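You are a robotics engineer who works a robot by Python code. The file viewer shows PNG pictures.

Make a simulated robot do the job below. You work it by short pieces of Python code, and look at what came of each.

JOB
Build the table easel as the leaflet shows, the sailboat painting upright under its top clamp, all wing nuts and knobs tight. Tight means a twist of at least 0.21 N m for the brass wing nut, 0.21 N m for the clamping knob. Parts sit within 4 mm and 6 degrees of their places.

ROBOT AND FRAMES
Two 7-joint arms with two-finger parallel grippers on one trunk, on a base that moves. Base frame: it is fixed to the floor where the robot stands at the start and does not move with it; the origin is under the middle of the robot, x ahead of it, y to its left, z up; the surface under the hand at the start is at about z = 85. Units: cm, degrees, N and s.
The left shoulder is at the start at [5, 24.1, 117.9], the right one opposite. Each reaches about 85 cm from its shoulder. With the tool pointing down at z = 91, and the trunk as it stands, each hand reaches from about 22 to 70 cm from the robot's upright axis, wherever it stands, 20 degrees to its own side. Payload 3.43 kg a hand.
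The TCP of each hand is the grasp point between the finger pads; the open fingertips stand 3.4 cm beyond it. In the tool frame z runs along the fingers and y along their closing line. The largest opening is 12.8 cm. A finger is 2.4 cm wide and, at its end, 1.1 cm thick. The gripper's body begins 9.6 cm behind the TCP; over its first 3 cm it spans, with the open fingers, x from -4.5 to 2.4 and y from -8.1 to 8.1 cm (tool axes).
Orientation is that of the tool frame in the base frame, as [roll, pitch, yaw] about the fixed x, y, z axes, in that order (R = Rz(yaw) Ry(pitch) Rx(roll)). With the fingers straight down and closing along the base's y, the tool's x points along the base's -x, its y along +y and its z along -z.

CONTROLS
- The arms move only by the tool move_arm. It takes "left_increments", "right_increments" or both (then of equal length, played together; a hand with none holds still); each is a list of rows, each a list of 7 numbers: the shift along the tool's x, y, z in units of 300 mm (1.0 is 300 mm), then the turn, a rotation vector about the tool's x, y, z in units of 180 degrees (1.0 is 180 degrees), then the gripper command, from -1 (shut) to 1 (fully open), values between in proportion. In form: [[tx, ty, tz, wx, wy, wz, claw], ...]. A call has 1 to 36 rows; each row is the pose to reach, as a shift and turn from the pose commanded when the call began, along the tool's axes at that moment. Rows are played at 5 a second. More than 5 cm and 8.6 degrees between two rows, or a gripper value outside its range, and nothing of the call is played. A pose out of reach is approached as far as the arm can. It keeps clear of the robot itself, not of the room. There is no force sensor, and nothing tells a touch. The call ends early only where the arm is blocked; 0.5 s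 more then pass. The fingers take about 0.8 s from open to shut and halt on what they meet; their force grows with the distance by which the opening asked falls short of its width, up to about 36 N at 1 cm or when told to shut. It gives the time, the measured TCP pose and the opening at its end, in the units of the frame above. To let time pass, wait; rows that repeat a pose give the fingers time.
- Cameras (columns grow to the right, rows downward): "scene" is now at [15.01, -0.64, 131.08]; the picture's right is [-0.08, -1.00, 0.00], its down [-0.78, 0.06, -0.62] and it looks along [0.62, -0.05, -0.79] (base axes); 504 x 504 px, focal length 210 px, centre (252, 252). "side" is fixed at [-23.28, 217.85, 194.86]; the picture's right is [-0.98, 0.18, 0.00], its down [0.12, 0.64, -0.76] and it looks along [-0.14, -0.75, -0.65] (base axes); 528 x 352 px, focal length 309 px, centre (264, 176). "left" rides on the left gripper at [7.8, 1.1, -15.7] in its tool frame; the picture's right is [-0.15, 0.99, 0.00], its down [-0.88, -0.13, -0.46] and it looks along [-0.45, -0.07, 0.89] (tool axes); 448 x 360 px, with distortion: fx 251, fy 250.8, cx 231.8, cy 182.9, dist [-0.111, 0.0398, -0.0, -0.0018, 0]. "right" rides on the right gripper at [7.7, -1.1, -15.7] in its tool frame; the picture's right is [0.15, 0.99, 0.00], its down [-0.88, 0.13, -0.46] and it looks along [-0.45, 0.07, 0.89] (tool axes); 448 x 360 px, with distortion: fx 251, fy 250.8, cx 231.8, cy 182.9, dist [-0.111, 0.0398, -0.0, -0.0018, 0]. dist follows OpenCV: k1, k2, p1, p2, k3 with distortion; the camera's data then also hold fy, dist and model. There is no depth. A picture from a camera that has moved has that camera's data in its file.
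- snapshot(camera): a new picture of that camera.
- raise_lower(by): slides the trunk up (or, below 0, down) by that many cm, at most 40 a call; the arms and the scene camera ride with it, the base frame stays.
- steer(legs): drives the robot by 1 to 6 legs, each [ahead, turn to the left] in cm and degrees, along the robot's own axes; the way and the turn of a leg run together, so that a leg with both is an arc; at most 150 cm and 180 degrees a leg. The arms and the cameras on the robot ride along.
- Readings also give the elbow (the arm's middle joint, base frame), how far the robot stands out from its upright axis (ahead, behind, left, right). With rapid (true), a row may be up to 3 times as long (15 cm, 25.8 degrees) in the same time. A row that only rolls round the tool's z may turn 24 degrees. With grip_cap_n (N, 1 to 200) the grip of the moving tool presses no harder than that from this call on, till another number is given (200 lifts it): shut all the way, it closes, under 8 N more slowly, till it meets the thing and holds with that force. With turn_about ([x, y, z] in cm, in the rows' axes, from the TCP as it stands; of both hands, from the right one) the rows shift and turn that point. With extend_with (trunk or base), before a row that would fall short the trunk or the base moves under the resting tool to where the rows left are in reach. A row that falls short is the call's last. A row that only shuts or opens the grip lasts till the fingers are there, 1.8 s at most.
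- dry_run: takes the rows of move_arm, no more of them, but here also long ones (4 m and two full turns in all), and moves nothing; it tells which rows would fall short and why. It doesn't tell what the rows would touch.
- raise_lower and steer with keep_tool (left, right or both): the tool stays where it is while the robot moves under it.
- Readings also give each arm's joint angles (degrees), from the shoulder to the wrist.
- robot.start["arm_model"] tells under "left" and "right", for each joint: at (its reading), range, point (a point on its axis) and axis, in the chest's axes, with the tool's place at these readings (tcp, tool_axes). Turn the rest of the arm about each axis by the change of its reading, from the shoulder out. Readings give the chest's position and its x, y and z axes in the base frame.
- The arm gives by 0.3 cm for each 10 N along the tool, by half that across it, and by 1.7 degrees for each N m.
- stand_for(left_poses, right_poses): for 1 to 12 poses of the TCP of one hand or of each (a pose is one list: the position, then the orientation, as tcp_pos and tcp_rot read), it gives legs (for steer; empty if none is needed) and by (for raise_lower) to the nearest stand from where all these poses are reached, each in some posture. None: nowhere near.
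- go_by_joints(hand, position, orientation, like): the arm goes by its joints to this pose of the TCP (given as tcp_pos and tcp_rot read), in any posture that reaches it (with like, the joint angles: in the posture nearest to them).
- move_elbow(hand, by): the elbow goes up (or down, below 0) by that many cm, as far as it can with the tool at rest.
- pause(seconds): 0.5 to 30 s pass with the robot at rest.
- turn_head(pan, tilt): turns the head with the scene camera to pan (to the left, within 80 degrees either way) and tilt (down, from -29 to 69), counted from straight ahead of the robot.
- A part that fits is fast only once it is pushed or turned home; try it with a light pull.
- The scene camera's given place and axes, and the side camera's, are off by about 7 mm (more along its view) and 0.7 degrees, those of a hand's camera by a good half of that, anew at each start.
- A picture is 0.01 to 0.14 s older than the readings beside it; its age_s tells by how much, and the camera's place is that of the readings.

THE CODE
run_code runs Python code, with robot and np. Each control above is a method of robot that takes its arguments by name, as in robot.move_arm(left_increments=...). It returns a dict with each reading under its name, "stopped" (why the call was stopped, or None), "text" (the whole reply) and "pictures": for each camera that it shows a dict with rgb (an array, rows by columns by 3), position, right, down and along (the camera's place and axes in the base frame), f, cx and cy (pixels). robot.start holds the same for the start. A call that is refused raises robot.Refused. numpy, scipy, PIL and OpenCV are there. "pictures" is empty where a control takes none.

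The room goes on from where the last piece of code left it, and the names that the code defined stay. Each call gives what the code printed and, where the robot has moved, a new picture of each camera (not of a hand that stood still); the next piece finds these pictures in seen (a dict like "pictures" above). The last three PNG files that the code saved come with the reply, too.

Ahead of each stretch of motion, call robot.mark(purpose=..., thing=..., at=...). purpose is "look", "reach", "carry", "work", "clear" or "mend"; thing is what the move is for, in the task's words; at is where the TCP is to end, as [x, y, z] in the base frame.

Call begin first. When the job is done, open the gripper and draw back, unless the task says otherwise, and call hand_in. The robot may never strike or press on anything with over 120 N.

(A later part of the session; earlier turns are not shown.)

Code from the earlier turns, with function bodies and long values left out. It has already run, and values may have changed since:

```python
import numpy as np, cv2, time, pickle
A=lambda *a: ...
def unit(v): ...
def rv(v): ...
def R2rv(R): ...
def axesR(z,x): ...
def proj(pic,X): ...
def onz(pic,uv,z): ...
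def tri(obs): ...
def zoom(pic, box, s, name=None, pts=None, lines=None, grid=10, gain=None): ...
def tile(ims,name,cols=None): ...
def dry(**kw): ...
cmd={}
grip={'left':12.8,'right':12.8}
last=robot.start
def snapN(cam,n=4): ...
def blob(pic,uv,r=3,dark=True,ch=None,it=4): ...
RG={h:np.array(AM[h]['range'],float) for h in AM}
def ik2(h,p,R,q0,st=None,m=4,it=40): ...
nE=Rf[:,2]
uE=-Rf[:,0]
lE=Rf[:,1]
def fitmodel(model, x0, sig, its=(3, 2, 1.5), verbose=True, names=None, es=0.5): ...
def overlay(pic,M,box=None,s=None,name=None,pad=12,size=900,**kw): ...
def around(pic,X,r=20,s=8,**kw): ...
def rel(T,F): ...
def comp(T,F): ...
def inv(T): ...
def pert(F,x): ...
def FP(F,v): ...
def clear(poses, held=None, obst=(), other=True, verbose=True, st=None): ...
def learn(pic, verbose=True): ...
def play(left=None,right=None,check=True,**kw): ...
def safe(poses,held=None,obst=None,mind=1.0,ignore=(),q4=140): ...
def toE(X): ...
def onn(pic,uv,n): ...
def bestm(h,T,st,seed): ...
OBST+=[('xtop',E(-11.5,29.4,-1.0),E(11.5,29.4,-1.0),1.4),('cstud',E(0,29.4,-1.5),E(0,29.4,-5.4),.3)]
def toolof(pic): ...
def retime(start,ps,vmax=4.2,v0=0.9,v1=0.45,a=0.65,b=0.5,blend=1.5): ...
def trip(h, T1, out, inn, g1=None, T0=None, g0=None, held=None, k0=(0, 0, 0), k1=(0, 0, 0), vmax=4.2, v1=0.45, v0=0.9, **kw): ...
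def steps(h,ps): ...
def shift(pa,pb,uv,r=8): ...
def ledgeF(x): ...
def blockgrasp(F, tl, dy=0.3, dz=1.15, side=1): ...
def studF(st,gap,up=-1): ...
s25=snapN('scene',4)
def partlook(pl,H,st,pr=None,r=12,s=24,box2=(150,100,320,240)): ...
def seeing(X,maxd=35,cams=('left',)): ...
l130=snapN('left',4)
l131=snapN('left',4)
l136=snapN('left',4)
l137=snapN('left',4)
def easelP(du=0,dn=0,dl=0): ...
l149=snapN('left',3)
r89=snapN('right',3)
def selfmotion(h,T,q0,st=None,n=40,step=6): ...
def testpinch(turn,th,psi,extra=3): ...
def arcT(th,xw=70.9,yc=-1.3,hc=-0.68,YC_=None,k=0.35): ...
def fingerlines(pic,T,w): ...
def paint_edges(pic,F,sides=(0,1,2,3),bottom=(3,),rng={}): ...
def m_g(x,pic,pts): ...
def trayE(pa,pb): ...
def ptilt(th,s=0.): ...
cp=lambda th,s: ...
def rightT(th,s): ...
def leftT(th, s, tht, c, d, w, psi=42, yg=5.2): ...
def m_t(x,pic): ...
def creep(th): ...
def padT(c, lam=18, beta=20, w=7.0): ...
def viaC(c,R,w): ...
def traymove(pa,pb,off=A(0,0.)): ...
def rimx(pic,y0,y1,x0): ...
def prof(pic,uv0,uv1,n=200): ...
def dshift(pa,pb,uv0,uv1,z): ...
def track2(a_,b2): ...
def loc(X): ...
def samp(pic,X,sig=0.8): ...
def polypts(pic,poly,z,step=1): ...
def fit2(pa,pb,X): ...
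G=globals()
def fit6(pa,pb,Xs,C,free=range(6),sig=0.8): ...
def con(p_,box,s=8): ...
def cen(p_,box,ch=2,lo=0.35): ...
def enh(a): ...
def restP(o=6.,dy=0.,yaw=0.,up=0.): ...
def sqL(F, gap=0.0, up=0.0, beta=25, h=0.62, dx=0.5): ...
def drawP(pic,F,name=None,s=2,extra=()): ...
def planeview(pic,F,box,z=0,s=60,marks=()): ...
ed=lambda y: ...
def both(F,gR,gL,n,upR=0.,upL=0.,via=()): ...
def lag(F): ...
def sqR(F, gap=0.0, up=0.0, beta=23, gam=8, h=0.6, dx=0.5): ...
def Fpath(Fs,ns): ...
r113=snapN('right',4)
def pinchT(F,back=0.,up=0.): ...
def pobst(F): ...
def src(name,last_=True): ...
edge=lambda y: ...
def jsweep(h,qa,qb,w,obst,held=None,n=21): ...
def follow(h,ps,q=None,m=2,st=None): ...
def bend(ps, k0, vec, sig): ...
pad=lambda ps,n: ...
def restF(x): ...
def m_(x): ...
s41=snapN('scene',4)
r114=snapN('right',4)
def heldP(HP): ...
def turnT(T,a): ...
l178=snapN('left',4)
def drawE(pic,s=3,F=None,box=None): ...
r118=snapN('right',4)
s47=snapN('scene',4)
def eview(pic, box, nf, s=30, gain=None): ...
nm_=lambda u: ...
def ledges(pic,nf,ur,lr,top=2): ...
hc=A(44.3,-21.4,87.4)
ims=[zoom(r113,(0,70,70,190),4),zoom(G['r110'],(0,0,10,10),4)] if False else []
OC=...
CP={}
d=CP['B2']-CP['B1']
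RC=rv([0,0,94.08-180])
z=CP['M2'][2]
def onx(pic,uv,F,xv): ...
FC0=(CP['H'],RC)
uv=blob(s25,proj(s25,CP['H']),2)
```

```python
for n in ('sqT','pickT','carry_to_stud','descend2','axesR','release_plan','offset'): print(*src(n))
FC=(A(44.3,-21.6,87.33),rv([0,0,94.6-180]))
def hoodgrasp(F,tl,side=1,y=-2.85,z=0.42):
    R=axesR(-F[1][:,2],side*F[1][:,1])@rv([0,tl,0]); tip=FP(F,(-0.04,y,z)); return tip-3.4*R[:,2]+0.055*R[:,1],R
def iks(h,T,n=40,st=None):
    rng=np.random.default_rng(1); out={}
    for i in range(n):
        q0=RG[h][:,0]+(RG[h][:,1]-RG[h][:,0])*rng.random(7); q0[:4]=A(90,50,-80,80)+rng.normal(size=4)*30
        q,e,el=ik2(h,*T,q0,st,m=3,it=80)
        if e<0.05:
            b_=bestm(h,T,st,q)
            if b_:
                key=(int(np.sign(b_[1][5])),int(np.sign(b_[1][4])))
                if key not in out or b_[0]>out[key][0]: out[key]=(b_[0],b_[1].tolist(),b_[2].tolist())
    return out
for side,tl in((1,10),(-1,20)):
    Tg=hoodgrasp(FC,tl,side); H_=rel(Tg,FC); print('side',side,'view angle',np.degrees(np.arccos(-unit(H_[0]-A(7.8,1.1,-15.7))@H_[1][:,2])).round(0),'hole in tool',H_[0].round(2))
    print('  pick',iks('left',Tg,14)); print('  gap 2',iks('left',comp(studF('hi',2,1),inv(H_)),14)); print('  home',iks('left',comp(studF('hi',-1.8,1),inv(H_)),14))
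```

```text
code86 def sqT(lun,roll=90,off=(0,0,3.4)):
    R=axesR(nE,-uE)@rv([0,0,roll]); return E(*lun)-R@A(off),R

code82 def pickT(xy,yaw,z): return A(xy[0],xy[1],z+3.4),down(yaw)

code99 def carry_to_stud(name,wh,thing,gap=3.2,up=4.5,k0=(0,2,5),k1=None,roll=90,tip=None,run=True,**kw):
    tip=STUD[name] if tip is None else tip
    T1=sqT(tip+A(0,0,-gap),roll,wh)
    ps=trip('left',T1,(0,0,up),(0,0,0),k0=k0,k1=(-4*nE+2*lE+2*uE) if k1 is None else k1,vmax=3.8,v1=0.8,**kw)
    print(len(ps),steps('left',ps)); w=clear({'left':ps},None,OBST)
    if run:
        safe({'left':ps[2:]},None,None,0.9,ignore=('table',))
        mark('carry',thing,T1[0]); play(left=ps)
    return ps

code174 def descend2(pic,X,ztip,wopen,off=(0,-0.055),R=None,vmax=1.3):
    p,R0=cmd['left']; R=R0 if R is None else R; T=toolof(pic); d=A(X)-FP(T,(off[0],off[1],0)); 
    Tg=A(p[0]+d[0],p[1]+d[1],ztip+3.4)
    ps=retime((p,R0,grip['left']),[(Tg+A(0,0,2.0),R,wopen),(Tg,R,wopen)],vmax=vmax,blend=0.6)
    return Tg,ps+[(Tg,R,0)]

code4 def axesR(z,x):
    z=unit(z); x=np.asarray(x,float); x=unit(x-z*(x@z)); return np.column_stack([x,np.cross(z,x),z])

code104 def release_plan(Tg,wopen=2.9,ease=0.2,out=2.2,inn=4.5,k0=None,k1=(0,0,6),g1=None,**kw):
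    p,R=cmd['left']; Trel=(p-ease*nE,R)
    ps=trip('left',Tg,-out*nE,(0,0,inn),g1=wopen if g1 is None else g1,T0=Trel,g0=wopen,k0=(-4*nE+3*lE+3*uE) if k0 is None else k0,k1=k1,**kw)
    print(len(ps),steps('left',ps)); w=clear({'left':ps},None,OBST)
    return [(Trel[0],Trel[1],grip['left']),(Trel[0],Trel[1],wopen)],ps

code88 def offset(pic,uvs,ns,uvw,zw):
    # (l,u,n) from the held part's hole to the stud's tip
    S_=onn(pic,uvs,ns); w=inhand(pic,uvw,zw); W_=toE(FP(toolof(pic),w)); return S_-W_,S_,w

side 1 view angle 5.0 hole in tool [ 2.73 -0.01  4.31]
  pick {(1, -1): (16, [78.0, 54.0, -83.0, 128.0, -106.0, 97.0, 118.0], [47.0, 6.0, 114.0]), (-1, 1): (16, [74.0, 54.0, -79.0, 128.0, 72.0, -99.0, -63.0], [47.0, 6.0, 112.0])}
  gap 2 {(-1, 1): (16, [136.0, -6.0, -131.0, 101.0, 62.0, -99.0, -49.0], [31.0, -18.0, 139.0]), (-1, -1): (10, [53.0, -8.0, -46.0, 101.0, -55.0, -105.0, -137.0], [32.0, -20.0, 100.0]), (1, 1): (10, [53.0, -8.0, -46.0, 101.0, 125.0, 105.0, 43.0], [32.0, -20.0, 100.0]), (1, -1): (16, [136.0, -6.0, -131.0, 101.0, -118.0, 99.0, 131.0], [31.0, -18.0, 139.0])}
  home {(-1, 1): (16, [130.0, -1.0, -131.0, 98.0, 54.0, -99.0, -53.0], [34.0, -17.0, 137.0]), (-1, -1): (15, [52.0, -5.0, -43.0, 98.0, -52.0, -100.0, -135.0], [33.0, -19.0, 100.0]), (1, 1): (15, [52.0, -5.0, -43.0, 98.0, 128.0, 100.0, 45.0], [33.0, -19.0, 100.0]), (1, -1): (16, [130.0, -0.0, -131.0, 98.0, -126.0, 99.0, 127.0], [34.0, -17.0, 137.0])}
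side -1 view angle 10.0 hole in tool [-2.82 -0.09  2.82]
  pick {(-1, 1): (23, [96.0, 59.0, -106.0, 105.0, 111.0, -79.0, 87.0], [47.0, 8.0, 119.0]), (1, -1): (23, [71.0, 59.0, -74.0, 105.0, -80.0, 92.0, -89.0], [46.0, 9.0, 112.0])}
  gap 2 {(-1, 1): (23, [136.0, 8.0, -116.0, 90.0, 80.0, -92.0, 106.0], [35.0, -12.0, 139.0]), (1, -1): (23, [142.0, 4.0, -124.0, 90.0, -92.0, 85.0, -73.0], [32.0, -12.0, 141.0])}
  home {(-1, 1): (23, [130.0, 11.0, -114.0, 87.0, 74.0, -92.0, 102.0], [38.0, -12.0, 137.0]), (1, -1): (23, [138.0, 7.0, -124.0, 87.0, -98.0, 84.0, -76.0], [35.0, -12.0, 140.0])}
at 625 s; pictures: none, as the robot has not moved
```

```python
FPn=easelP(-0.05,0.0,-0.08)
OBST[:]=[o for o in OBST if o[0]!='paint']+pobst(FPn)
Tg=hoodgrasp(FC,10,1); HC=rel(Tg,FC); Th=(Tg[0]+A(0,0,4.0),Tg[1])
p,R=cmd['left']; Ta=(p-R[:,2]*5.5-nE*0.05,R)
ps=trip('left',Th,Ta[0]-p,(0,0,0),g1=8.6,k0=-2*nE+2*lE,k1=(0,0,4),v1=0.8,v0=0.8,q6max=108)
print(len(ps),steps('left',ps)); print([round(k[2],1) for k in ps]); Q_,e_=follow('left',ps); print(Q_[::2].round(0),e_.max())
w=clear({'left':ps[4:]},None,OBST); print(dry(left=ps)); print([toE(FP(k[:2],(0,k[2]/2,3.4))).round(1).tolist() for k in ps[:8]])
```

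```text
route cost 0.9 [ 3.  3. -1.  0.  0. -0. -1.  0. -1. -0.  0. -0.]
19 (np.float64(2.3863545939428117), np.float64(7.58240949470868))
[np.float64(2.2), np.float64(2.2), np.float64(2.2), np.float64(2.5), np.float64(3.2), np.float64(3.8), np.float64(4.4), np.float64(5.0), np.float64(5.6), np.float64(6.2), np.float64(6.8), np.float64(7.4), np.float64(8.1), np.float64(8.6), np.float64(8.6), np.float64(8.6), np.float64(8.6), np.float64(8.6), np.float64(8.6)]
[[ 95.  61. -74.  84. -56.  73. 155.]
 [ 97.  63. -73.  83. -55.  77. 154.]
 [ 98.  66. -73.  87. -56.  84. 147.]
 [ 98.  66. -74.  91. -60.  89. 138.]
 [ 98.  65. -76.  97. -65.  92. 131.]
 [ 97.  64. -78. 105. -71.  94. 125.]
 [ 97.  62. -80. 113. -77.  95. 121.]
 [ 95.  59. -83. 121. -85.  96. 119.]
 [ 93.  55. -88. 127. -94.  96. 119.]
 [ 91.  54. -90. 128. -97.  95. 119.]] 0.02
rows 15 ik {'left': 0.02} closest [((3.2, 0), ('left', 'finger', 'paint')), ((4.5, 0), ('left', 'finger', 'uprL')), ((5.9, 4), ('left', 'body', 'xtop')), ((6.2, 14), ('left', 'finger', 'table')), ((6.4, 0), ('left', 'finger', 'xtop')), ((6.4, 5), ('left', 'body', 'paint'))]
   left q end [ 91.  54. -90. 128. -97.  95. 119.] min [ 91.  54. -90.  87. -97.  84. 119.] max [ 98.  66. -73. 128. -56.  96. 147.]
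every row is in reach
[[9.5, 19.7, -2.4], [10.4, 20.6, -2.4], [12.1, 22.1, -2.4], [14.2, 22.0, -3.3], [15.4, 20.3, -3.9], [16.1, 18.6, -4.4], [16.5, 17.0, -4.9], [16.8, 15.4, -5.5]]
at 625 s; pictures: scene, side
```

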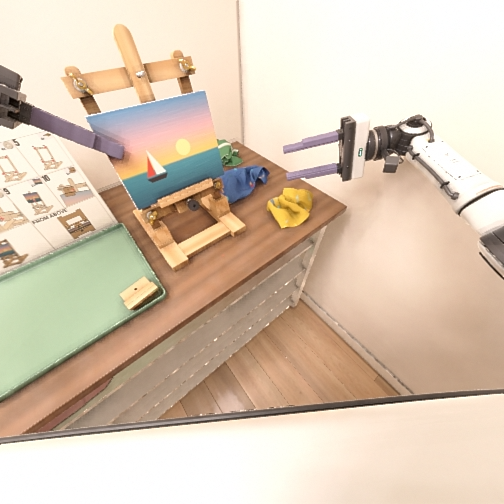

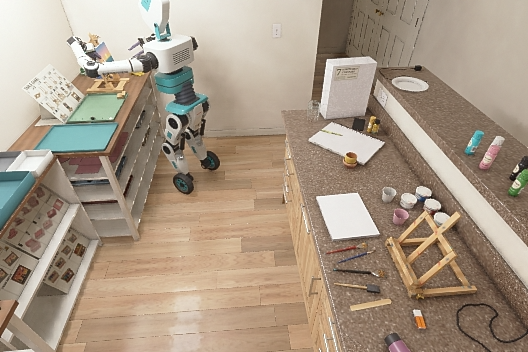

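```python
ps=trip('left',Th,-R[:,2]*7.2,(0,0,0),g1=8.6,k0=-2*nE+2*lE,k1=(0,0,4),v1=0.8,v0=0.8,q6max=108)
print([toE(FP(k[:2],(0,k[2]/2,3.4))).round(1).tolist() for k in ps[:6]],steps('left',ps))
safe({'left':ps[3:]},None,None,2.0)
robot.mark(purpose='reach',thing='top clamp',at=[float(v) for v in Th[0]])
r=play(left=ps)
l183=snapN('left',6); r119=snapN('right',6); s48=snapN('scene',6); learn(l183)
print('painting moved px',shift(r118,r119,(286,57),9),shift(s47,s48,(156,171),9),'easel',shift(r118,r119,(368,155),8))
CD=dict(hw=3.23,b=1.62,s0=2.24,s1=4.52,sz=1.47,sl=3.52)
def clamp_edges(pic,F):
    P=lambda *v: FP(F,v); hw,b,s0,s1,sz,sl=[CD[k] for k in('hw','b','s0','s1','sz','sl')]; o=-0.04
    return [('e',pic,P(-hw,b,0),P(hw,b,0)),('e',pic,P(-hw,b,0),P(-hw,-1.2,0),dict(n=6)),('e',pic,P(hw,b,0),P(hw,-1.2,0),dict(n=6)),('e',pic,P(o-sl,-s1,sz),P(o+sl,-s1,sz)),('e',pic,P(o-sl,-s0,sz),P(o-sl,-s1,sz),dict(n=4)),('e',pic,P(o+sl,-s0,sz),P(o+sl,-s1,sz),dict(n=4))]
M=clamp_edges(l183,FC)+[('p',l183,FC[0],(0,0))]
tile([overlay(l183,M,box=(120,50,340,230),s=4.5)],'a.png'); time.sleep(0.4)
```

```text
route cost 0.0 [ 0.  0.  0.  0.  0.  0. -0.  0. -0. -0.  0. -0.]
[[9.5, 19.7, -2.4], [10.5, 20.6, -2.4], [12.1, 22.1, -2.4], [14.7, 23.8, -2.8], [15.7, 22.0, -4.1], [16.2, 20.3, -4.9]] (np.float64(3.1457206707490166), np.float64(7.633437132372243))
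rows 16 ik {'left': 0.02} closest [((2.8, 0), ('left', 'finger', 'paint')), ((3.6, 0), ('left', 'finger', 'uprL')), ((3.7, 0), ('left', 'finger', 'xtop')), ((4.8, 0), ('left', 'finger', 'nutTL')), ((6.1, 0), ('left', 'finger', 'stud')), ((6.1, 5), ('left', 'body', 'xtop'))]
   left q end [ 91.  54. -90. 128. -97.  95. 119.] min [ 91.  54. -90.  82. -97.  82. 119.] max [ 99.  66. -72. 128. -54.  97. 153.]
t 629.2 stopped None base [-2.37, -14.52, -40.3] chest z 117.72
  left [ 40.81 -22.    94.92] [-179.9, -9.9, 4.4] w 8.57 q [92.0, 54.2, -91.2, 128.4, -97.5, 94.5, 118.8] err(tool) [-0.1   0.1   0.16] [ 0.07 -0.1   0.2 ]
shots [('left', 370)]
shots [('right', 371)]
shots [('scene', 372)]
learn [-0.06 -0.04 -0.13 -0.01 -0.11 -0.29] err now [0. 0. 0.] [0. 0. 0.]
painting moved px [-0.04 -0.06] [-27.33   9.19] easel [ 0.12 -0.15]
at 629 s; pictures: scene, left, side, a.png
```

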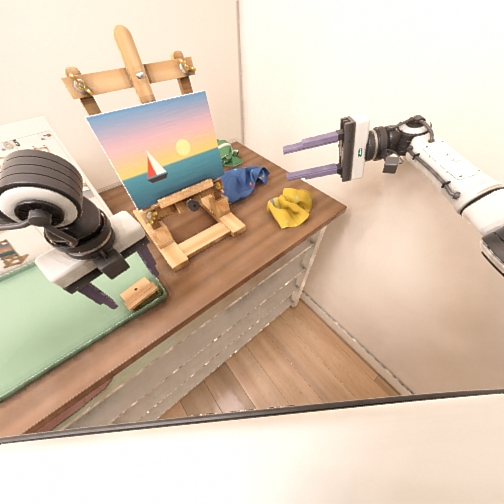

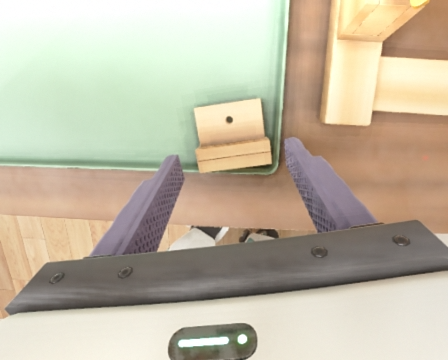

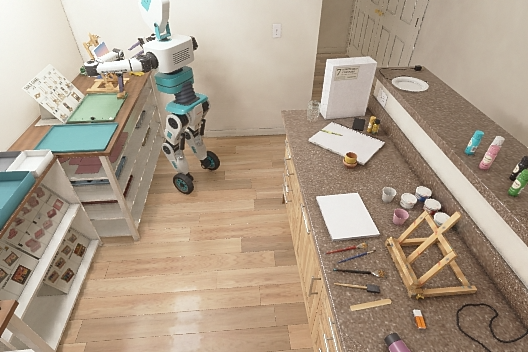

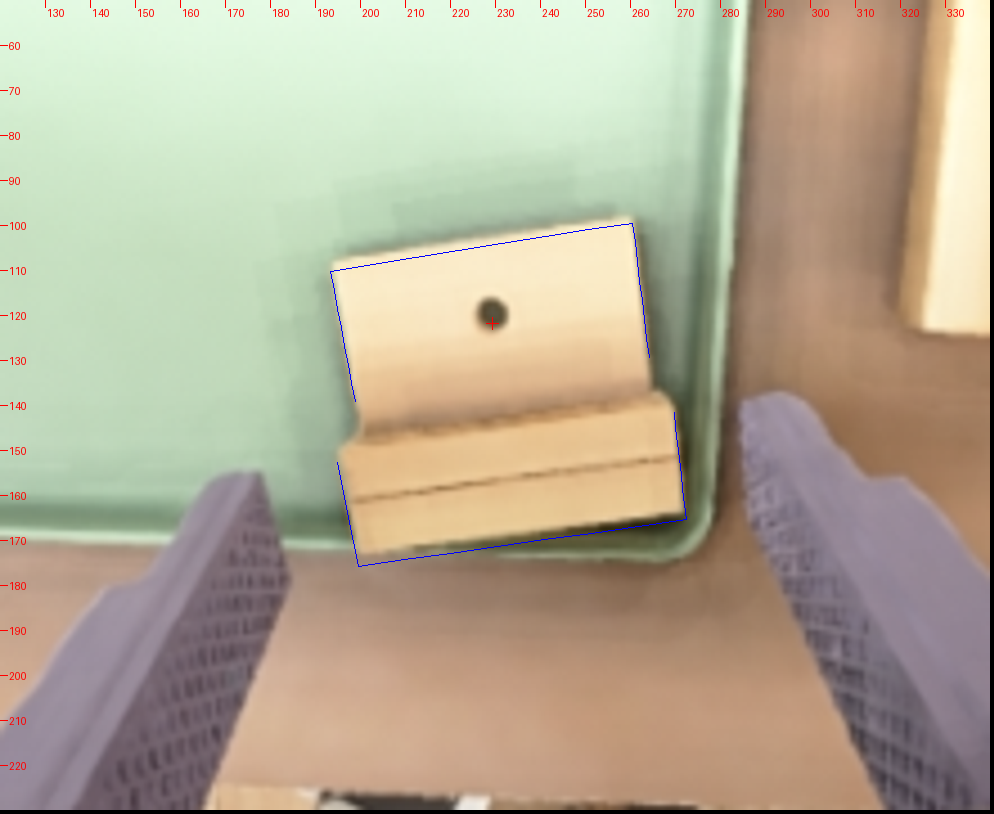

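```python
uvh=blob(l183,(229.3,119.5),4); print(uvh)
x=fitmodel(lambda x:clamp_edges(l183,ledgeF(x))+[('p',l183,ledgeF(x)[0],uvh,0.3)],[44.5,-21.6,87.33,94.6-180],[.3,.3,.05,1.5],its=(2.5,1.5),names='x y z yaw'.split())
FC=ledgeF(x); e=comp(cmd['left'],inv(toolof(l183))); print((cmd['left'][0]-toolof(l183)[0]).round(2))
Tg=hoodgrasp(FC,10,1,y=-2.75,z=0.52); HC=rel(Tg,FC); Tg2=(Tg[0]+(cmd['left'][0]-toolof(l183)[0])*A(0.6,0.6,0.3),Tg[1])
ps=retime((*cmd['left'],8.6),[(Tg2[0]+A(0,0,1.6),Tg2[1],8.5),(Tg2[0],Tg2[1],8.3)],vmax=1.5,blend=0.6)
robot.mark(purpose='reach',thing='top clamp',at=[float(v) for v in Tg2[0]])
r=play(left=ps+[(Tg2[0],Tg2[1],0)],grip_cap_n=200)
l184=snapN('left',6)
F=comp(toolof(l184),HC); M=clamp_edges(l184,F)+[('p',l184,F[0],(0,0))]
tile([overlay(l184,M,box=(150,80,320,220),s=5.5)],'a.png'); time.sleep(0.4)
```

```text
[229.41 119.73]
fit x=44.47(0.01) y=-21.60(0.01) z=87.15(0.06) yaw=-85.77(0.25)
  res 370e:-0.1 370e:-0.1 370e:-0.2 370e:0.0 370e:0.3 370e:0.0 370p:-0.1,0.3
[0. 0. 0.]
t 631.6 stopped None base [-2.37, -14.52, -40.3] chest z 117.72
  left [ 41.02 -21.87  90.94] [-179.8, -9.9, 4.4] w 6.92 q [87.1, 54.2, -94.1, 127.7, -103.9, 90.8, 118.9] err(tool) [-0.14  0.    0.05] [ 0.23 -0.1  -0.17]
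shots [('left', 373)]
at 632 s; pictures: scene, left, side, a.png
```

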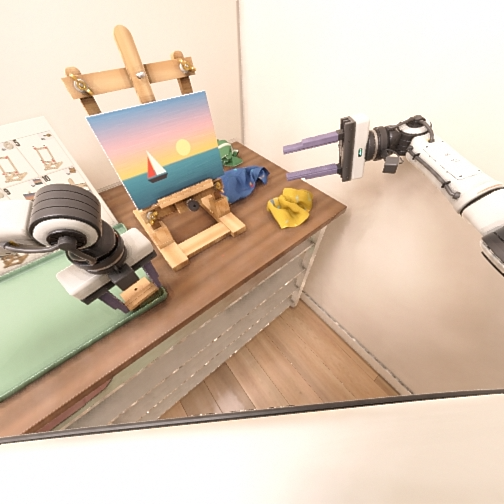

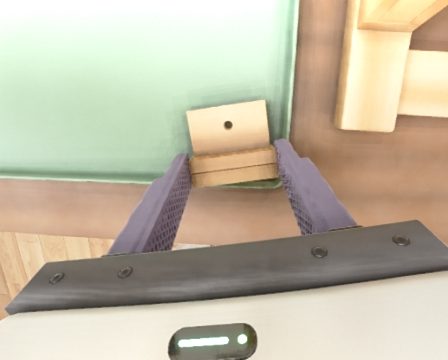

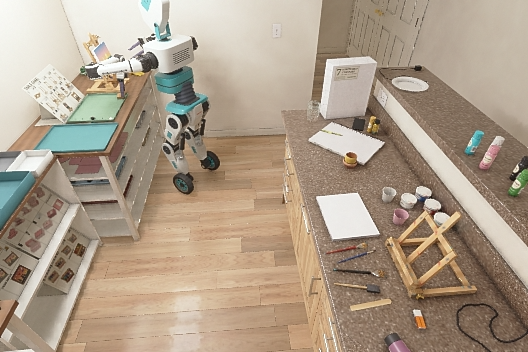

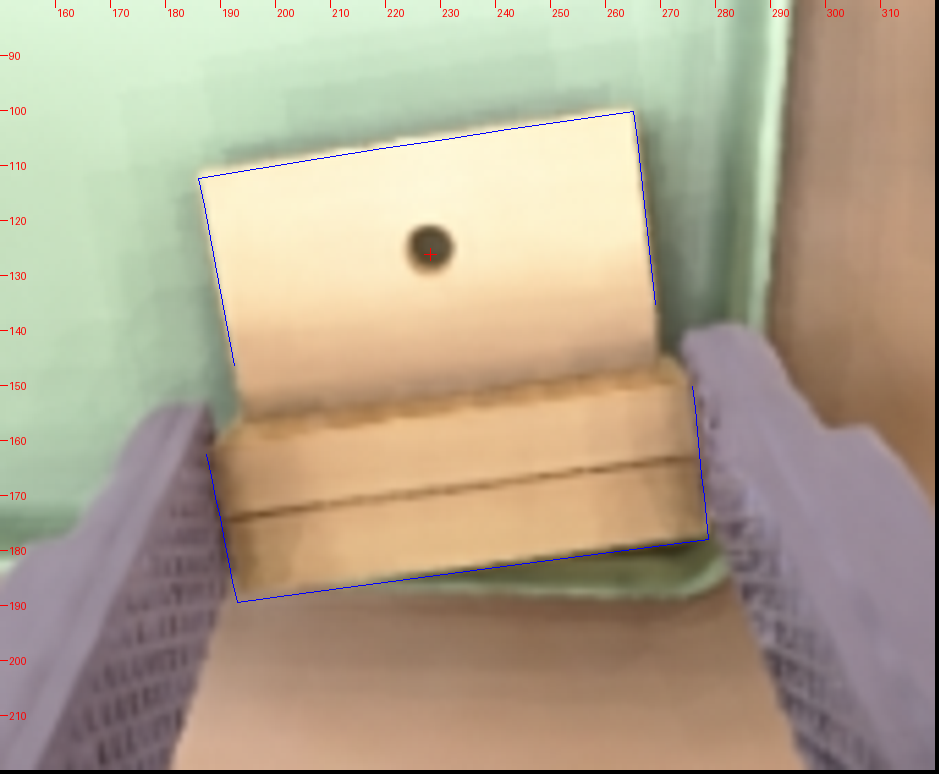

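```python
uvh=A(228.1,125.3)
def m_ch(x,pic=l184,uvh=uvh):
    F=comp(toolof(pic),pert(HC,x)); return clamp_edges(pic,F)[:4]+[('p',pic,F[0],uvh,0.2)]
xh=fitmodel(m_ch,np.zeros(6),[.2,.2,.08,.3,.3,.5],its=(2,1.5),names='x y z rx ry rz'.split())
HC=pert(HC,xh); print(HC[0].round(2),R2rv(HC[1]).round(1))
def heldC(H): return [(FP(H,(-2.4,-3.2,0.3)),FP(H,(2.4,-3.2,0.3)),1.4),(FP(H,(-2.3,0.3,-0.9)),FP(H,(2.3,0.3,-0.9)),1.4)]
T1=comp(studF('hi',1.75,1),inv(HC)); print(T1[0])
ps=trip('left',T1,(0,0,4),-2.0*nE,held=heldC(HC),k0=(-1,1,4),k1=-3*nE+1.0*lE-1*uE,vmax=3.8,v1=0.5,q6max=105)
print(len(ps),steps('left',ps)); Q_,e_=follow('left',ps); print(Q_[::3].round(0),Q_[-1].round(0),e_.max())
w=clear({'left':ps},{'left':heldC(HC)},OBST); print(dry(left=ps))
ps2=ps+[comp(studF('hi',g,1),inv(HC))+(0.,) for g in (0.5,-0.7,-1.9)]; print(dry(left=ps2))
```

```text
fit x=-0.01(0.01) y=0.07(0.01) z=-0.04(0.04) rx=-0.01(0.30) ry=-0.02(0.29) rz=-0.13(0.25)
  res 373e:-0.1 373e:-0.0 373e:-0.1 373e:-0.0 373p:-0.0,0.1
[ 2.68 -0.03  4.44] [121.9 122.2  10.7]
[ 47.62 -43.16 119.86]
route cost 1.0 [ 0. -0.  0.  2. -1.  0. -0. -0.  0. -2. -2.  1.]
18 (np.float64(3.6142722243570002), np.float64(6.85416402169704))
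[[  88.   55.  -93.  128. -103.   92.  118.]
 [  97.   50.  -88.  130.  -96.  100.  122.]
 [ 106.   34.  -90.  126. -104.  111.  127.]
 [ 118.   19. -101.  119. -112.  113.  128.]
 [ 126.    6. -113.  110. -121.  113.  127.]
 [ 126.    1. -120.  102. -129.  111.  124.]] [ 126.    1. -121.  101. -130.  109.  124.] 0.02
rows 18 ik {'left': 0.02} closest [((-0.8, 17), ('left', 'held', 'cstud')), ((0.4, 0), ('left', 'held', 'table')), ((1.4, 17), ('left', 'held', 'mast')), ((2.2, 17), ('left', 'held', 'paint')), ((2.4, 17), ('left', 'held', 'xtop')), ((2.9, 17), ('left', 'finger', 'cstud'))]
   left q end [ 126.    1. -121.  101. -130.  109.  124.] min [  88.    0. -121.  101. -130.   92.  118.] max [127.  55. -88. 130. -96. 113. 128.]
every row is in reach
every row is in reach
at 632 s; pictures: scene, side
```

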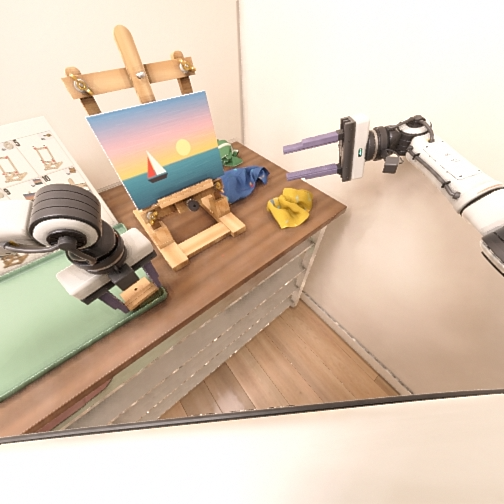

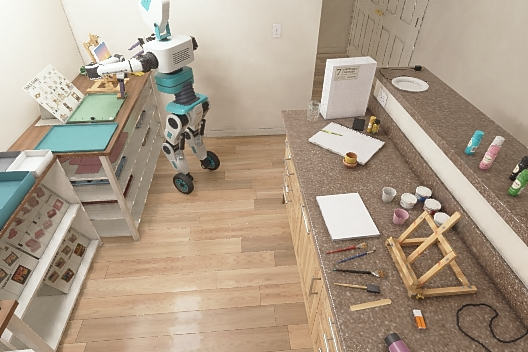

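```python
best=None
for kw in (dict(q6max=95),dict(q6max=88),dict(q6max=95,k0=(0,2,6)),dict(q6max=95,k1=-2*nE+3*lE-1*uE)):
    k=dict(k0=(-1,1,4),k1=-3*nE+1.0*lE-1*uE); k.update(kw)
    p_=trip('left',T1,(0,0,4),-2.0*nE,held=heldC(HC),vmax=3.8,v1=0.5,**k); Q_,e_=follow('left',p_); w=clear({'left':p_[2:-4]},{'left':heldC(HC)},OBST,verbose=False)
    print(len(p_),Q_[:,5].max().round(0),(Q_[:,5]>111).sum(),Q_[-1].round(0),round(min(v[0] for v in w.values()),1))
    sc=(Q_[:,5].max(),(Q_[:,5]>111).sum())
    if best is None or sc<best[0]: best=(sc,p_)
ps=best[1]; safe({'left':ps[2:-4]},{'left':heldC(HC)},OBST,1.0)
robot.mark(purpose='carry',thing='top clamp',at=[float(v) for v in T1[0]])
r=play(left=ps)
l185=snapN('left',6); r120=snapN('right',6); learn(l185)
F=partlook(l185,HC,'hi',r120)
tile([zoom(l185,(0,0,448,270),2.2,grid=20)],'b.png'); time.sleep(0.3)
```

```text
route cost 1.0 [ 0. -0.  0.  2. -1.  0. -0. -0.  0. -2. -2.  1.]
18 113.0 9 [ 126.    1. -121.  101. -130.  109.  124.] 2.2
route cost 1.0 [ 0. -0.  0.  2. -1.  0. -0. -0.  0. -2. -2.  1.]
18 113.0 9 [ 126.    1. -121.  101. -130.  109.  124.] 2.2
route cost 1.0 [ 0. -0.  0.  1. -1.  0. -0. -0.  0. -2. -2.  1.]
18 113.0 9 [ 126.    1. -121.  101. -130.  109.  124.] 2.5
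route cost 1.2 [-0. -0.  0.  1. -1.  1. -0. -0.  0. -2. -3.  2.]
18 113.0 9 [ 126.    2. -121.  101. -130.  109.  124.] 1.9
rows 12 ik {'left': 0.02} closest [((2.2, 11), ('left', 'held', 'cstud')), ((3.7, 7), ('left', 'held', 'paint')), ((4.3, 0), ('left', 'held', 'table')), ((4.4, 11), ('left', 'held', 'mast')), ((5.0, 3), ('left', 'held', 'nutLL')), ((5.1, 4), ('left', 'held', 'shelf'))]
   left q end [ 127.    2. -116.  106. -125.  113.  126.] min [  93.    2. -116.  106. -125.   96.  118.] max [127.  55. -88. 130. -96. 113. 128.]
t 635.6 stopped None base [-2.37, -14.52, -40.3] chest z 117.6
  left [ 47.81 -43.01 119.77] [178.4, -87.7, -3.8] w 0.0 q [133.2, -3.4, -128.6, 100.8, -121.1, 101.7, 129.0] err(tool) [-0.09 -0.17  0.17] [ 0.6  -0.31  0.04]
shots [('left', 374)]
shots [('right', 375)]
learn [0.23 0.04 0.01 0.06 0.16 0.26] err now [0.07 0.03 0.05] [ 0.11 -0.1   0.17]
hole in E [ 0.12 29.56 -6.77] rot [-0.27  0.4  -0.13] err (array([0.07, 0.03, 0.05]), array([ 0.11, -0.1 ,  0.17]))
at 636 s; pictures: scene, left, side, a.png, b.png
```

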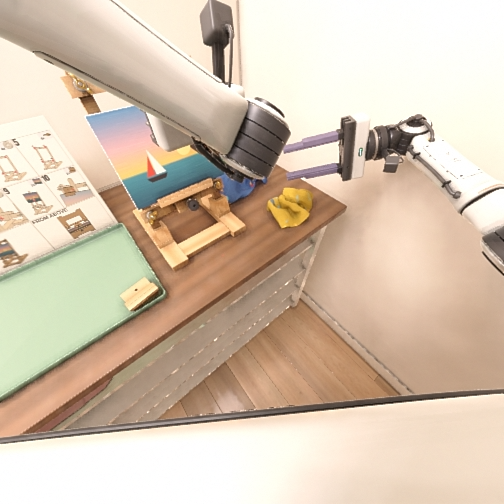

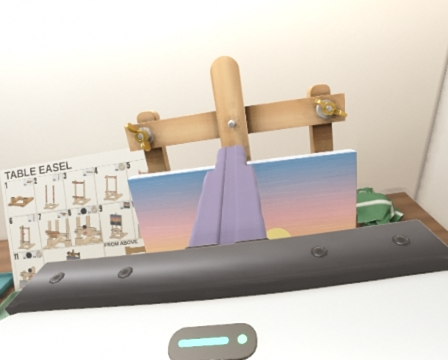

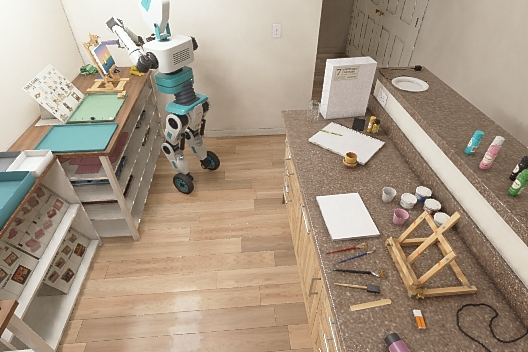

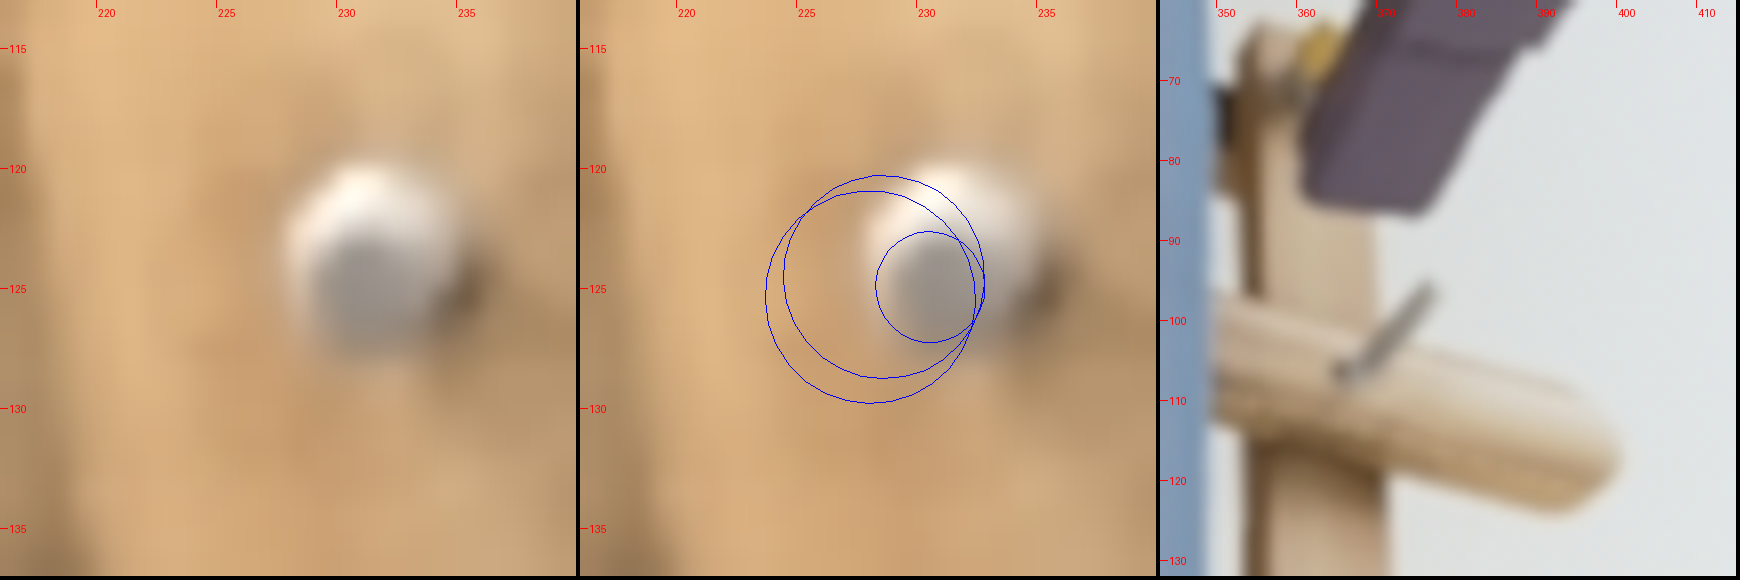

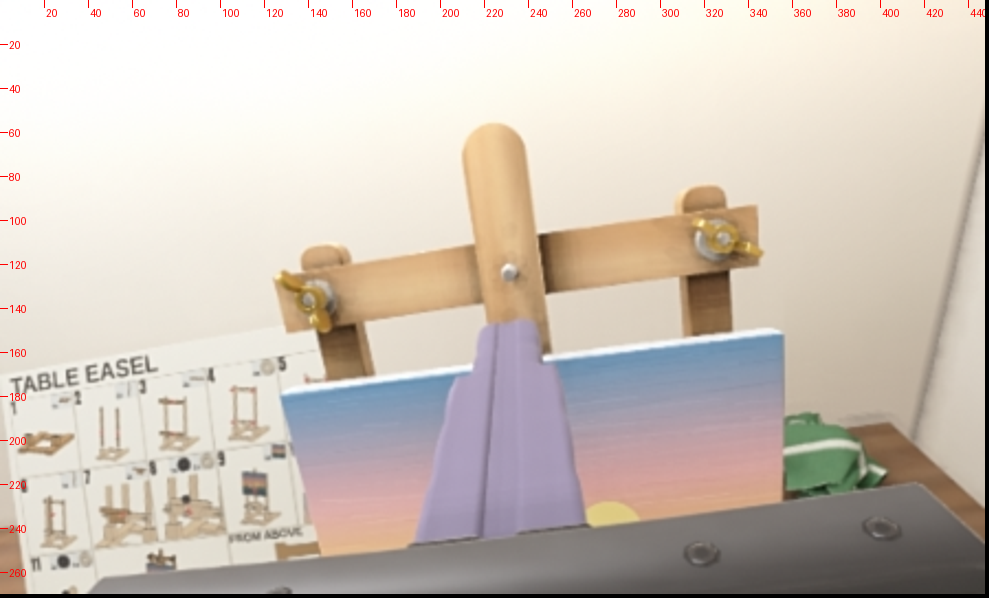

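```python
s49=snapN('scene',8)
tile([zoom(p_,(105,262,180,322),7) for p_ in (s47,s49)],'a.png')
for p_ in (s47,s49):
    uv=blob(p_,proj(p_,FC[0]),3); print(uv,onz(p_,uv,87.33))
print([ (round(k[0][2],1),round(k[2],2)) for k in ps]); print(grip); print(r['text'][:900])
time.sleep(0.4)
```

```text
shots [('scene', 376)]
[135.76 289.13] [ 44.35 -21.59  87.33]
[136.11 289.96] [ 44.04 -21.54  87.33]
[(np.float64(91.9), np.float64(0.0)), (np.float64(93.4), np.float64(0.0)), (np.float64(95.8), np.float64(0.0)), (np.float64(99.2), np.float64(0.0)), (np.float64(101.9), np.float64(0.0)), (np.float64(104.2), np.float64(0.0)), (np.float64(106.4), np.float64(0.0)), (np.float64(108.4), np.float64(0.0)), (np.float64(110.4), np.float64(0.0)), (np.float64(112.3), np.float64(0.0)), (np.float64(114.1), np.float64(0.0)), (np.float64(115.9), np.float64(0.0)), (np.float64(117.6), np.float64(0.0)), (np.float64(119.3), np.float64(0.0)), (np.float64(120.2), np.float64(0.0)), (np.float64(120.1), np.float64(0.0)), (np.float64(120.0), np.float64(0.0)), (np.float64(119.9), np.float64(0.0))]
{'left': np.float64(0.0), 'right': np.float64(5.5)}
clock: 635.6
left_tcp_pos: [47.81, -43.01, 119.77]
left_tcp_rot: [178.4, -87.7, -3.8]
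left_gripper_width: 0.0
left_joint angles: [133.2, -3.4, -128.6, 100.8, -121.1, 101.7, 129.0]
left_elbow: [32.55, -17.43, 137.79]
right_tcp_pos: [34.58, -66.56, 104.75]
right_tcp_rot: [103.8, -6.4, 132.2]
right_gripper_width: 5.53
right_joint angles: [66.4, 34.8, -50.9, 50.9, -46.0, 78.3, -164.2]
right_elbow: [-6.45, -64.8, 108.08]
left joints allow a turn about the tool's z of: [130.0, -50.0]
trunk travel left (down, up): [-34.8, 5.3]
robot x, y, heading: [-2.37, -14.52, -40.3]
stands out: [65.5, 28.0, 29.9, 47.6]
chest position: [-2.64, -14.6, 117.6]
chest axes: [[0.7609, -0.6488, 0.0], [0.6488, 0.7609, -0.0001], [0.0, 0.0001, 1.0]]
head pan, tilt: [-4.6, 51.8]
at 636 s; pictures: a.png
```

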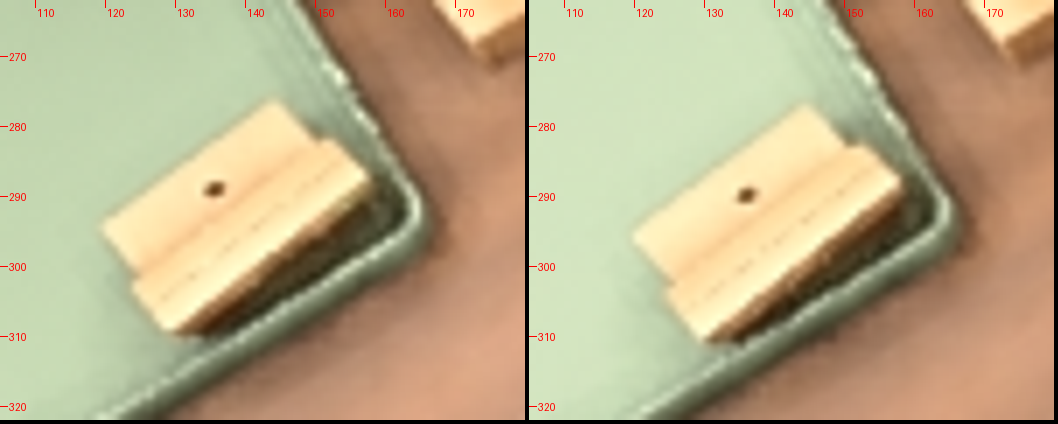

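```python
Fpic=comp(toolof(l184),HC)
tile([planeview(l184,Fpic,(-5,-5,6.5,3),-0.26,70).rotate(-90,expand=True)],'a.png')
for y in(-1,0.3,1.6):
    xs=np.arange(2.8,6,0.02); g=samp(l184,FP(Fpic,np.column_stack([xs,xs*0+y,xs*0-0.26])),0.5).mean(1); k=np.argmax(g*(xs>4.2)); print(y,'rim highlight at',xs[k].round(2),'darkest',xs[np.argmin(g+1e3*((xs<3.9)|(xs>xs[k])))].round(2))
FC=(FC[0]+A(-0.3,0.05,0),FC[1]); FC[0][2]=87.25
Tg=blockgrasp(FC,14,dy=0.45,dz=1.15); HC2=rel(Tg,FC); print(HC2[0].round(2),'view',np.degrees(np.arccos(-unit(HC2[0]-A(7.8,1.1,-15.7))@HC2[1][:,2])).round(0))
for g in (1.75,-1.8): print(ik2('left',*comp(studF('hi',g,1),inv(HC2)),last['left_joint angles'],m=8))
print(ik2('left',*Tg,[87,54,-94,128,-104,91,119],m=8))
S_=onn(l185,(231.4,125.3),-5.3); print('stud tip',S_, 'mast edges',[onn(l185,uv,-2.3).round(2) for uv in((213.7,95),(240.5,91.5))],'painting top',[onn(l185,uv,-3.92).round(2) for uv in((127.7,179.5),(355.7,152))])
time.sleep(0.3)
```

```text
-1 rim highlight at 4.92 darkest 4.34
0.3 rim highlight at 5.12 darkest 4.54
1.6 rim highlight at 5.32 darkest 4.84
[-0.16 -0.06  2.18] view 11.0
(array([ 134.57,   -2.66, -131.46,   98.78, -125.05,   99.55,  126.87]), 0.0, array([ 32.36, -16.61, 138.34]))
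(array([ 132.34,   -0.95, -134.71,   95.62, -128.32,   95.56,  126.22]), 0.01, array([ 33.7 , -16.43, 137.42]))
(array([  85.8 ,   54.92,  -96.29,  125.56, -110.24,   89.74,  116.62]), 0.0, array([ 47.27,   6.37, 115.96]))
stud tip [-0.07 29.43 -5.3 ] mast edges [array([ 1.36, 32.36, -2.3 ]), array([-1.26, 32.29, -2.3 ])] painting top [array([11.32, 25.58, -3.92]), array([-11.49,  25.23,  -3.92])]
at 636 s; pictures: a.png
```

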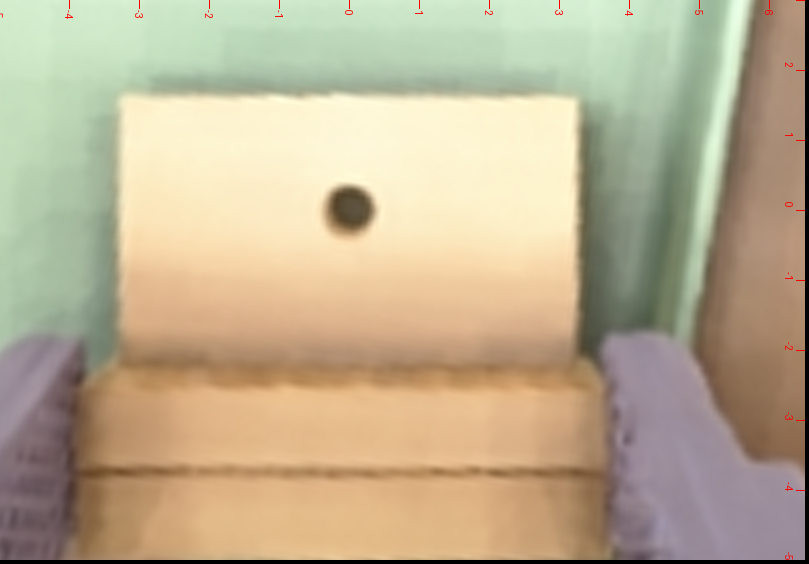

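```python
WC=7.7
def bg(F,off=0.): 
    p,R=blockgrasp(F,14,dy=0.45,dz=1.2); return p-F[1][:,0]*off,R
Tg=bg(FC,0.35); Th=(Tg[0]+A(0,0,3.4),Tg[1])
ps=trip('left',Th,-1.5*nE,(0,0,1.5),g1=WC,k0=-3*nE+1.0*lE-1*uE,k1=(-1,1,4),vmax=4.2,v1=0.7,v0=1.2)
Q_,e_=follow('left',ps); print(len(ps),steps('left',ps),Q_[:,5].max().round(0),Q_[-1].round(0))
safe({'left':ps[1:]},None,OBST,1.5)
robot.mark(purpose='mend',thing='top clamp',at=[float(v) for v in Th[0]])
r=play(left=ps)
l186=snapN('left',6)
uvh=blob(l186,proj(l186,FC[0]),5); print(uvh)
x=fitmodel(lambda x:clamp_edges(l186,ledgeF(x))+[('p',l186,ledgeF(x)[0],uvh,0.3)],[*onz(l186,uvh,87.25),94.2-180],[.3,.3,.15,2],its=(3,2,1.5),names='x y z yaw'.split())
FC=ledgeF(x); M=clamp_edges(l186,FC)+[('p',l186,FC[0],(0,0))]
tile([overlay(l186,M,box=(150,100,320,240),s=5.5)],'a.png')
for y in(-0.8,0.3,1.6):
    xs=np.arange(2.8,6,0.02); g=samp(l186,FP(FC,np.column_stack([xs,xs*0+y,xs*0-0.26])),0.5).mean(1); k=np.argmax(g*(xs>4.2)); print(y,'rim highlight at',xs[k].round(2))
print((cmd['left'][0]-toolof(l186)[0]).round(2)); time.sleep(0.4)
```

```text
route cost 1.0 [ 2. -1.  0.  0. -0.  0. -2. -2. -0. -0. -0. -0.]
15 (np.float64(3.820586266534887), np.float64(7.539112452114285)) 104.0 [ 116.   50. -124.  127.  -97.   76.  119.]
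rows 14 ik {'left': 0.01} closest [((3.9, 13), ('left', 'finger', 'table')), ((5.1, 0), ('left', 'finger', 'cstud')), ((5.6, 0), ('left', 'finger', 'paint')), ((6.0, 8), ('left', 'finger', 'nutLL')), ((6.1, 6), ('left', 'finger', 'shelf')), ((6.2, 0), ('left', 'finger', 'mast'))]
   left q end [ 116.   50. -124.  127.  -97.   76.  119.] min [ 116.   -3. -125.  104. -118.   76.  118.] max [ 135.   51. -116.  129.  -93.  104.  132.]
t 638.9 stopped None base [-2.37, -14.52, -40.3] chest z 117.55
  left [ 43.75 -21.21  92.66] [-179.9, -14.1, 4.4] w 7.63 q [116.9, 50.5, -125.0, 127.5, -97.5, 75.9, 119.5] err(tool) [-0.05 -0.07  0.08] [ 0.14  0.1  -0.17]
shots [('left', 377)]
[240.1  161.24]
fit x=44.04(0.02) y=-21.54(0.01) z=87.21(0.05) yaw=-85.33(0.23)
  res 377e:-0.0 377e:-0.0 377e:-0.2 377e:-0.0 377e:0.2 377e:0.0 377p:0.1,0.6
-0.8 rim highlight at 5.98
0.3 rim highlight at 5.36
1.6 rim highlight at 5.32
[ 0.06 -0.19 -0.05]
at 639 s; pictures: scene, left, side, a.png
```

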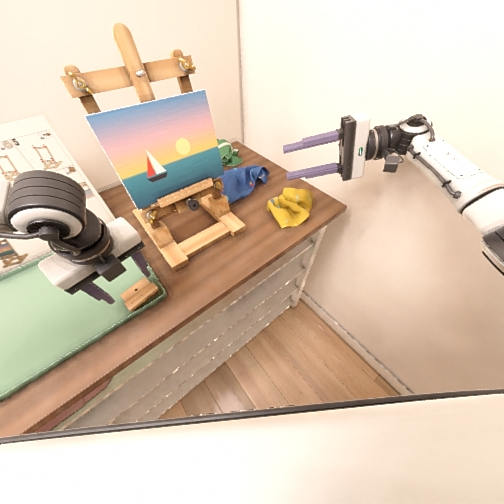

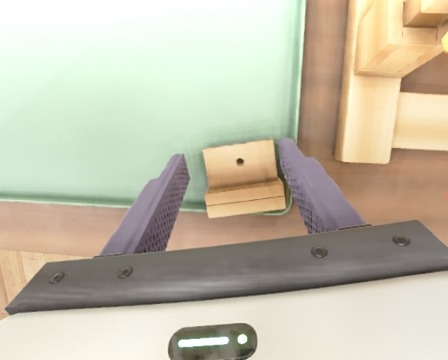

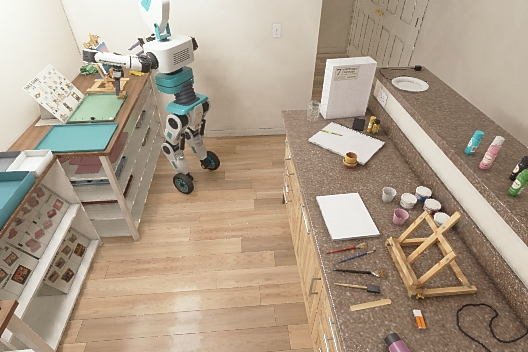

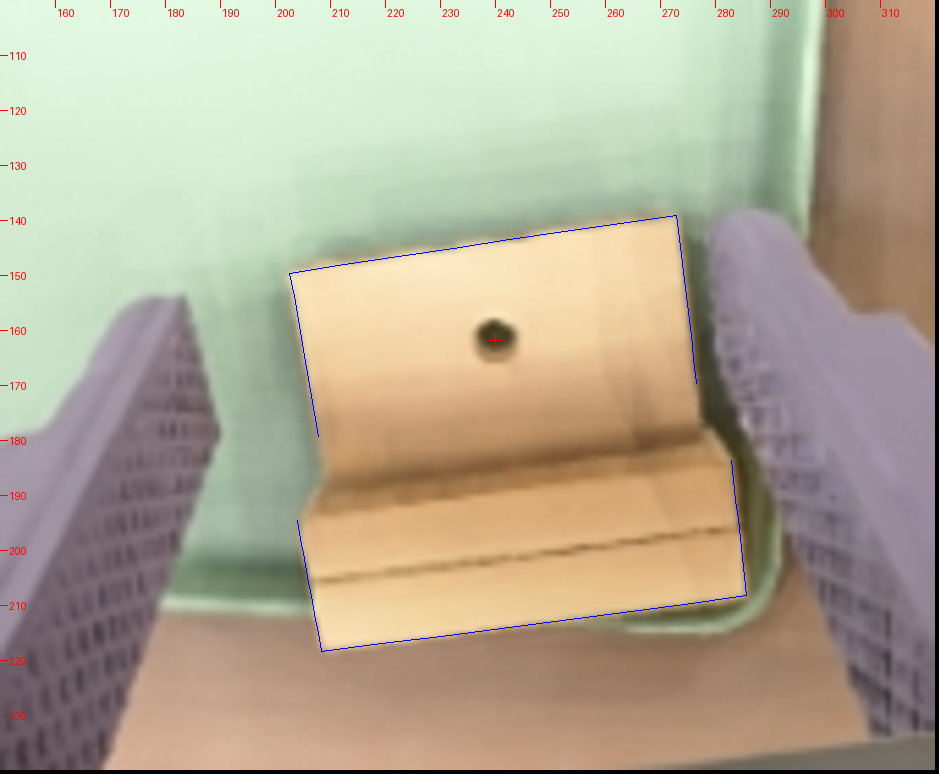

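```python
Tl=toolof(l186); print('right pad now at part x',FP(inv(FC),FP(Tl,(0,7.63/2-0.055,3.4))).round(2))
Tg=bg(FC,7.63/2-3.23-0.26); HC=rel(bg(FC,0),FC)
Tg2=(Tg[0]+(cmd['left'][0]-Tl[0])*A(1,0.8,0.5),Tg[1]); print(Tg2[0]-cmd['left'][0])
ps=retime((*cmd['left'],WC),[(Tg2[0]+A(0,0,2.2),Tg2[1],WC),(Tg2[0],Tg2[1],WC)],vmax=0.8,v0=0.7,v1=0.4,blend=0.4); print(len(ps))
robot.mark(purpose='mend',thing='top clamp',at=[float(v) for v in Tg2[0]])
r=play(left=ps)
l187=snapN('left',6)
uvh=blob(l187,proj(l187,FC[0]),5); print(uvh,onz(l187,uvh,87.21)-FC[0])
M=clamp_edges(l187,FC)+[('p',l187,FC[0],(0,0))]
tile([overlay(l187,M,box=(150,100,320,240),s=5.5)],'a.png'); time.sleep(0.4)
```

```text
right pad now at part x [3.3  0.52 2.29]
[-0.07 -0.16 -3.46]
5
t 640.2 stopped None base [-2.37, -14.52, -40.3] chest z 117.57
  left [ 43.57 -21.32  89.23] [-179.9, -14.2, 4.8] w 7.6 q [110.1, 49.4, -124.7, 126.4, -103.5, 74.3, 122.7] err(tool) [-0.14 -0.14  0.03] [ 0.13  0.2  -0.13]
shots [('left', 378)]
[236.26 165.24] [ 0.22 -0.04 -0.  ]
at 640 s; pictures: scene, left, side, a.png
```

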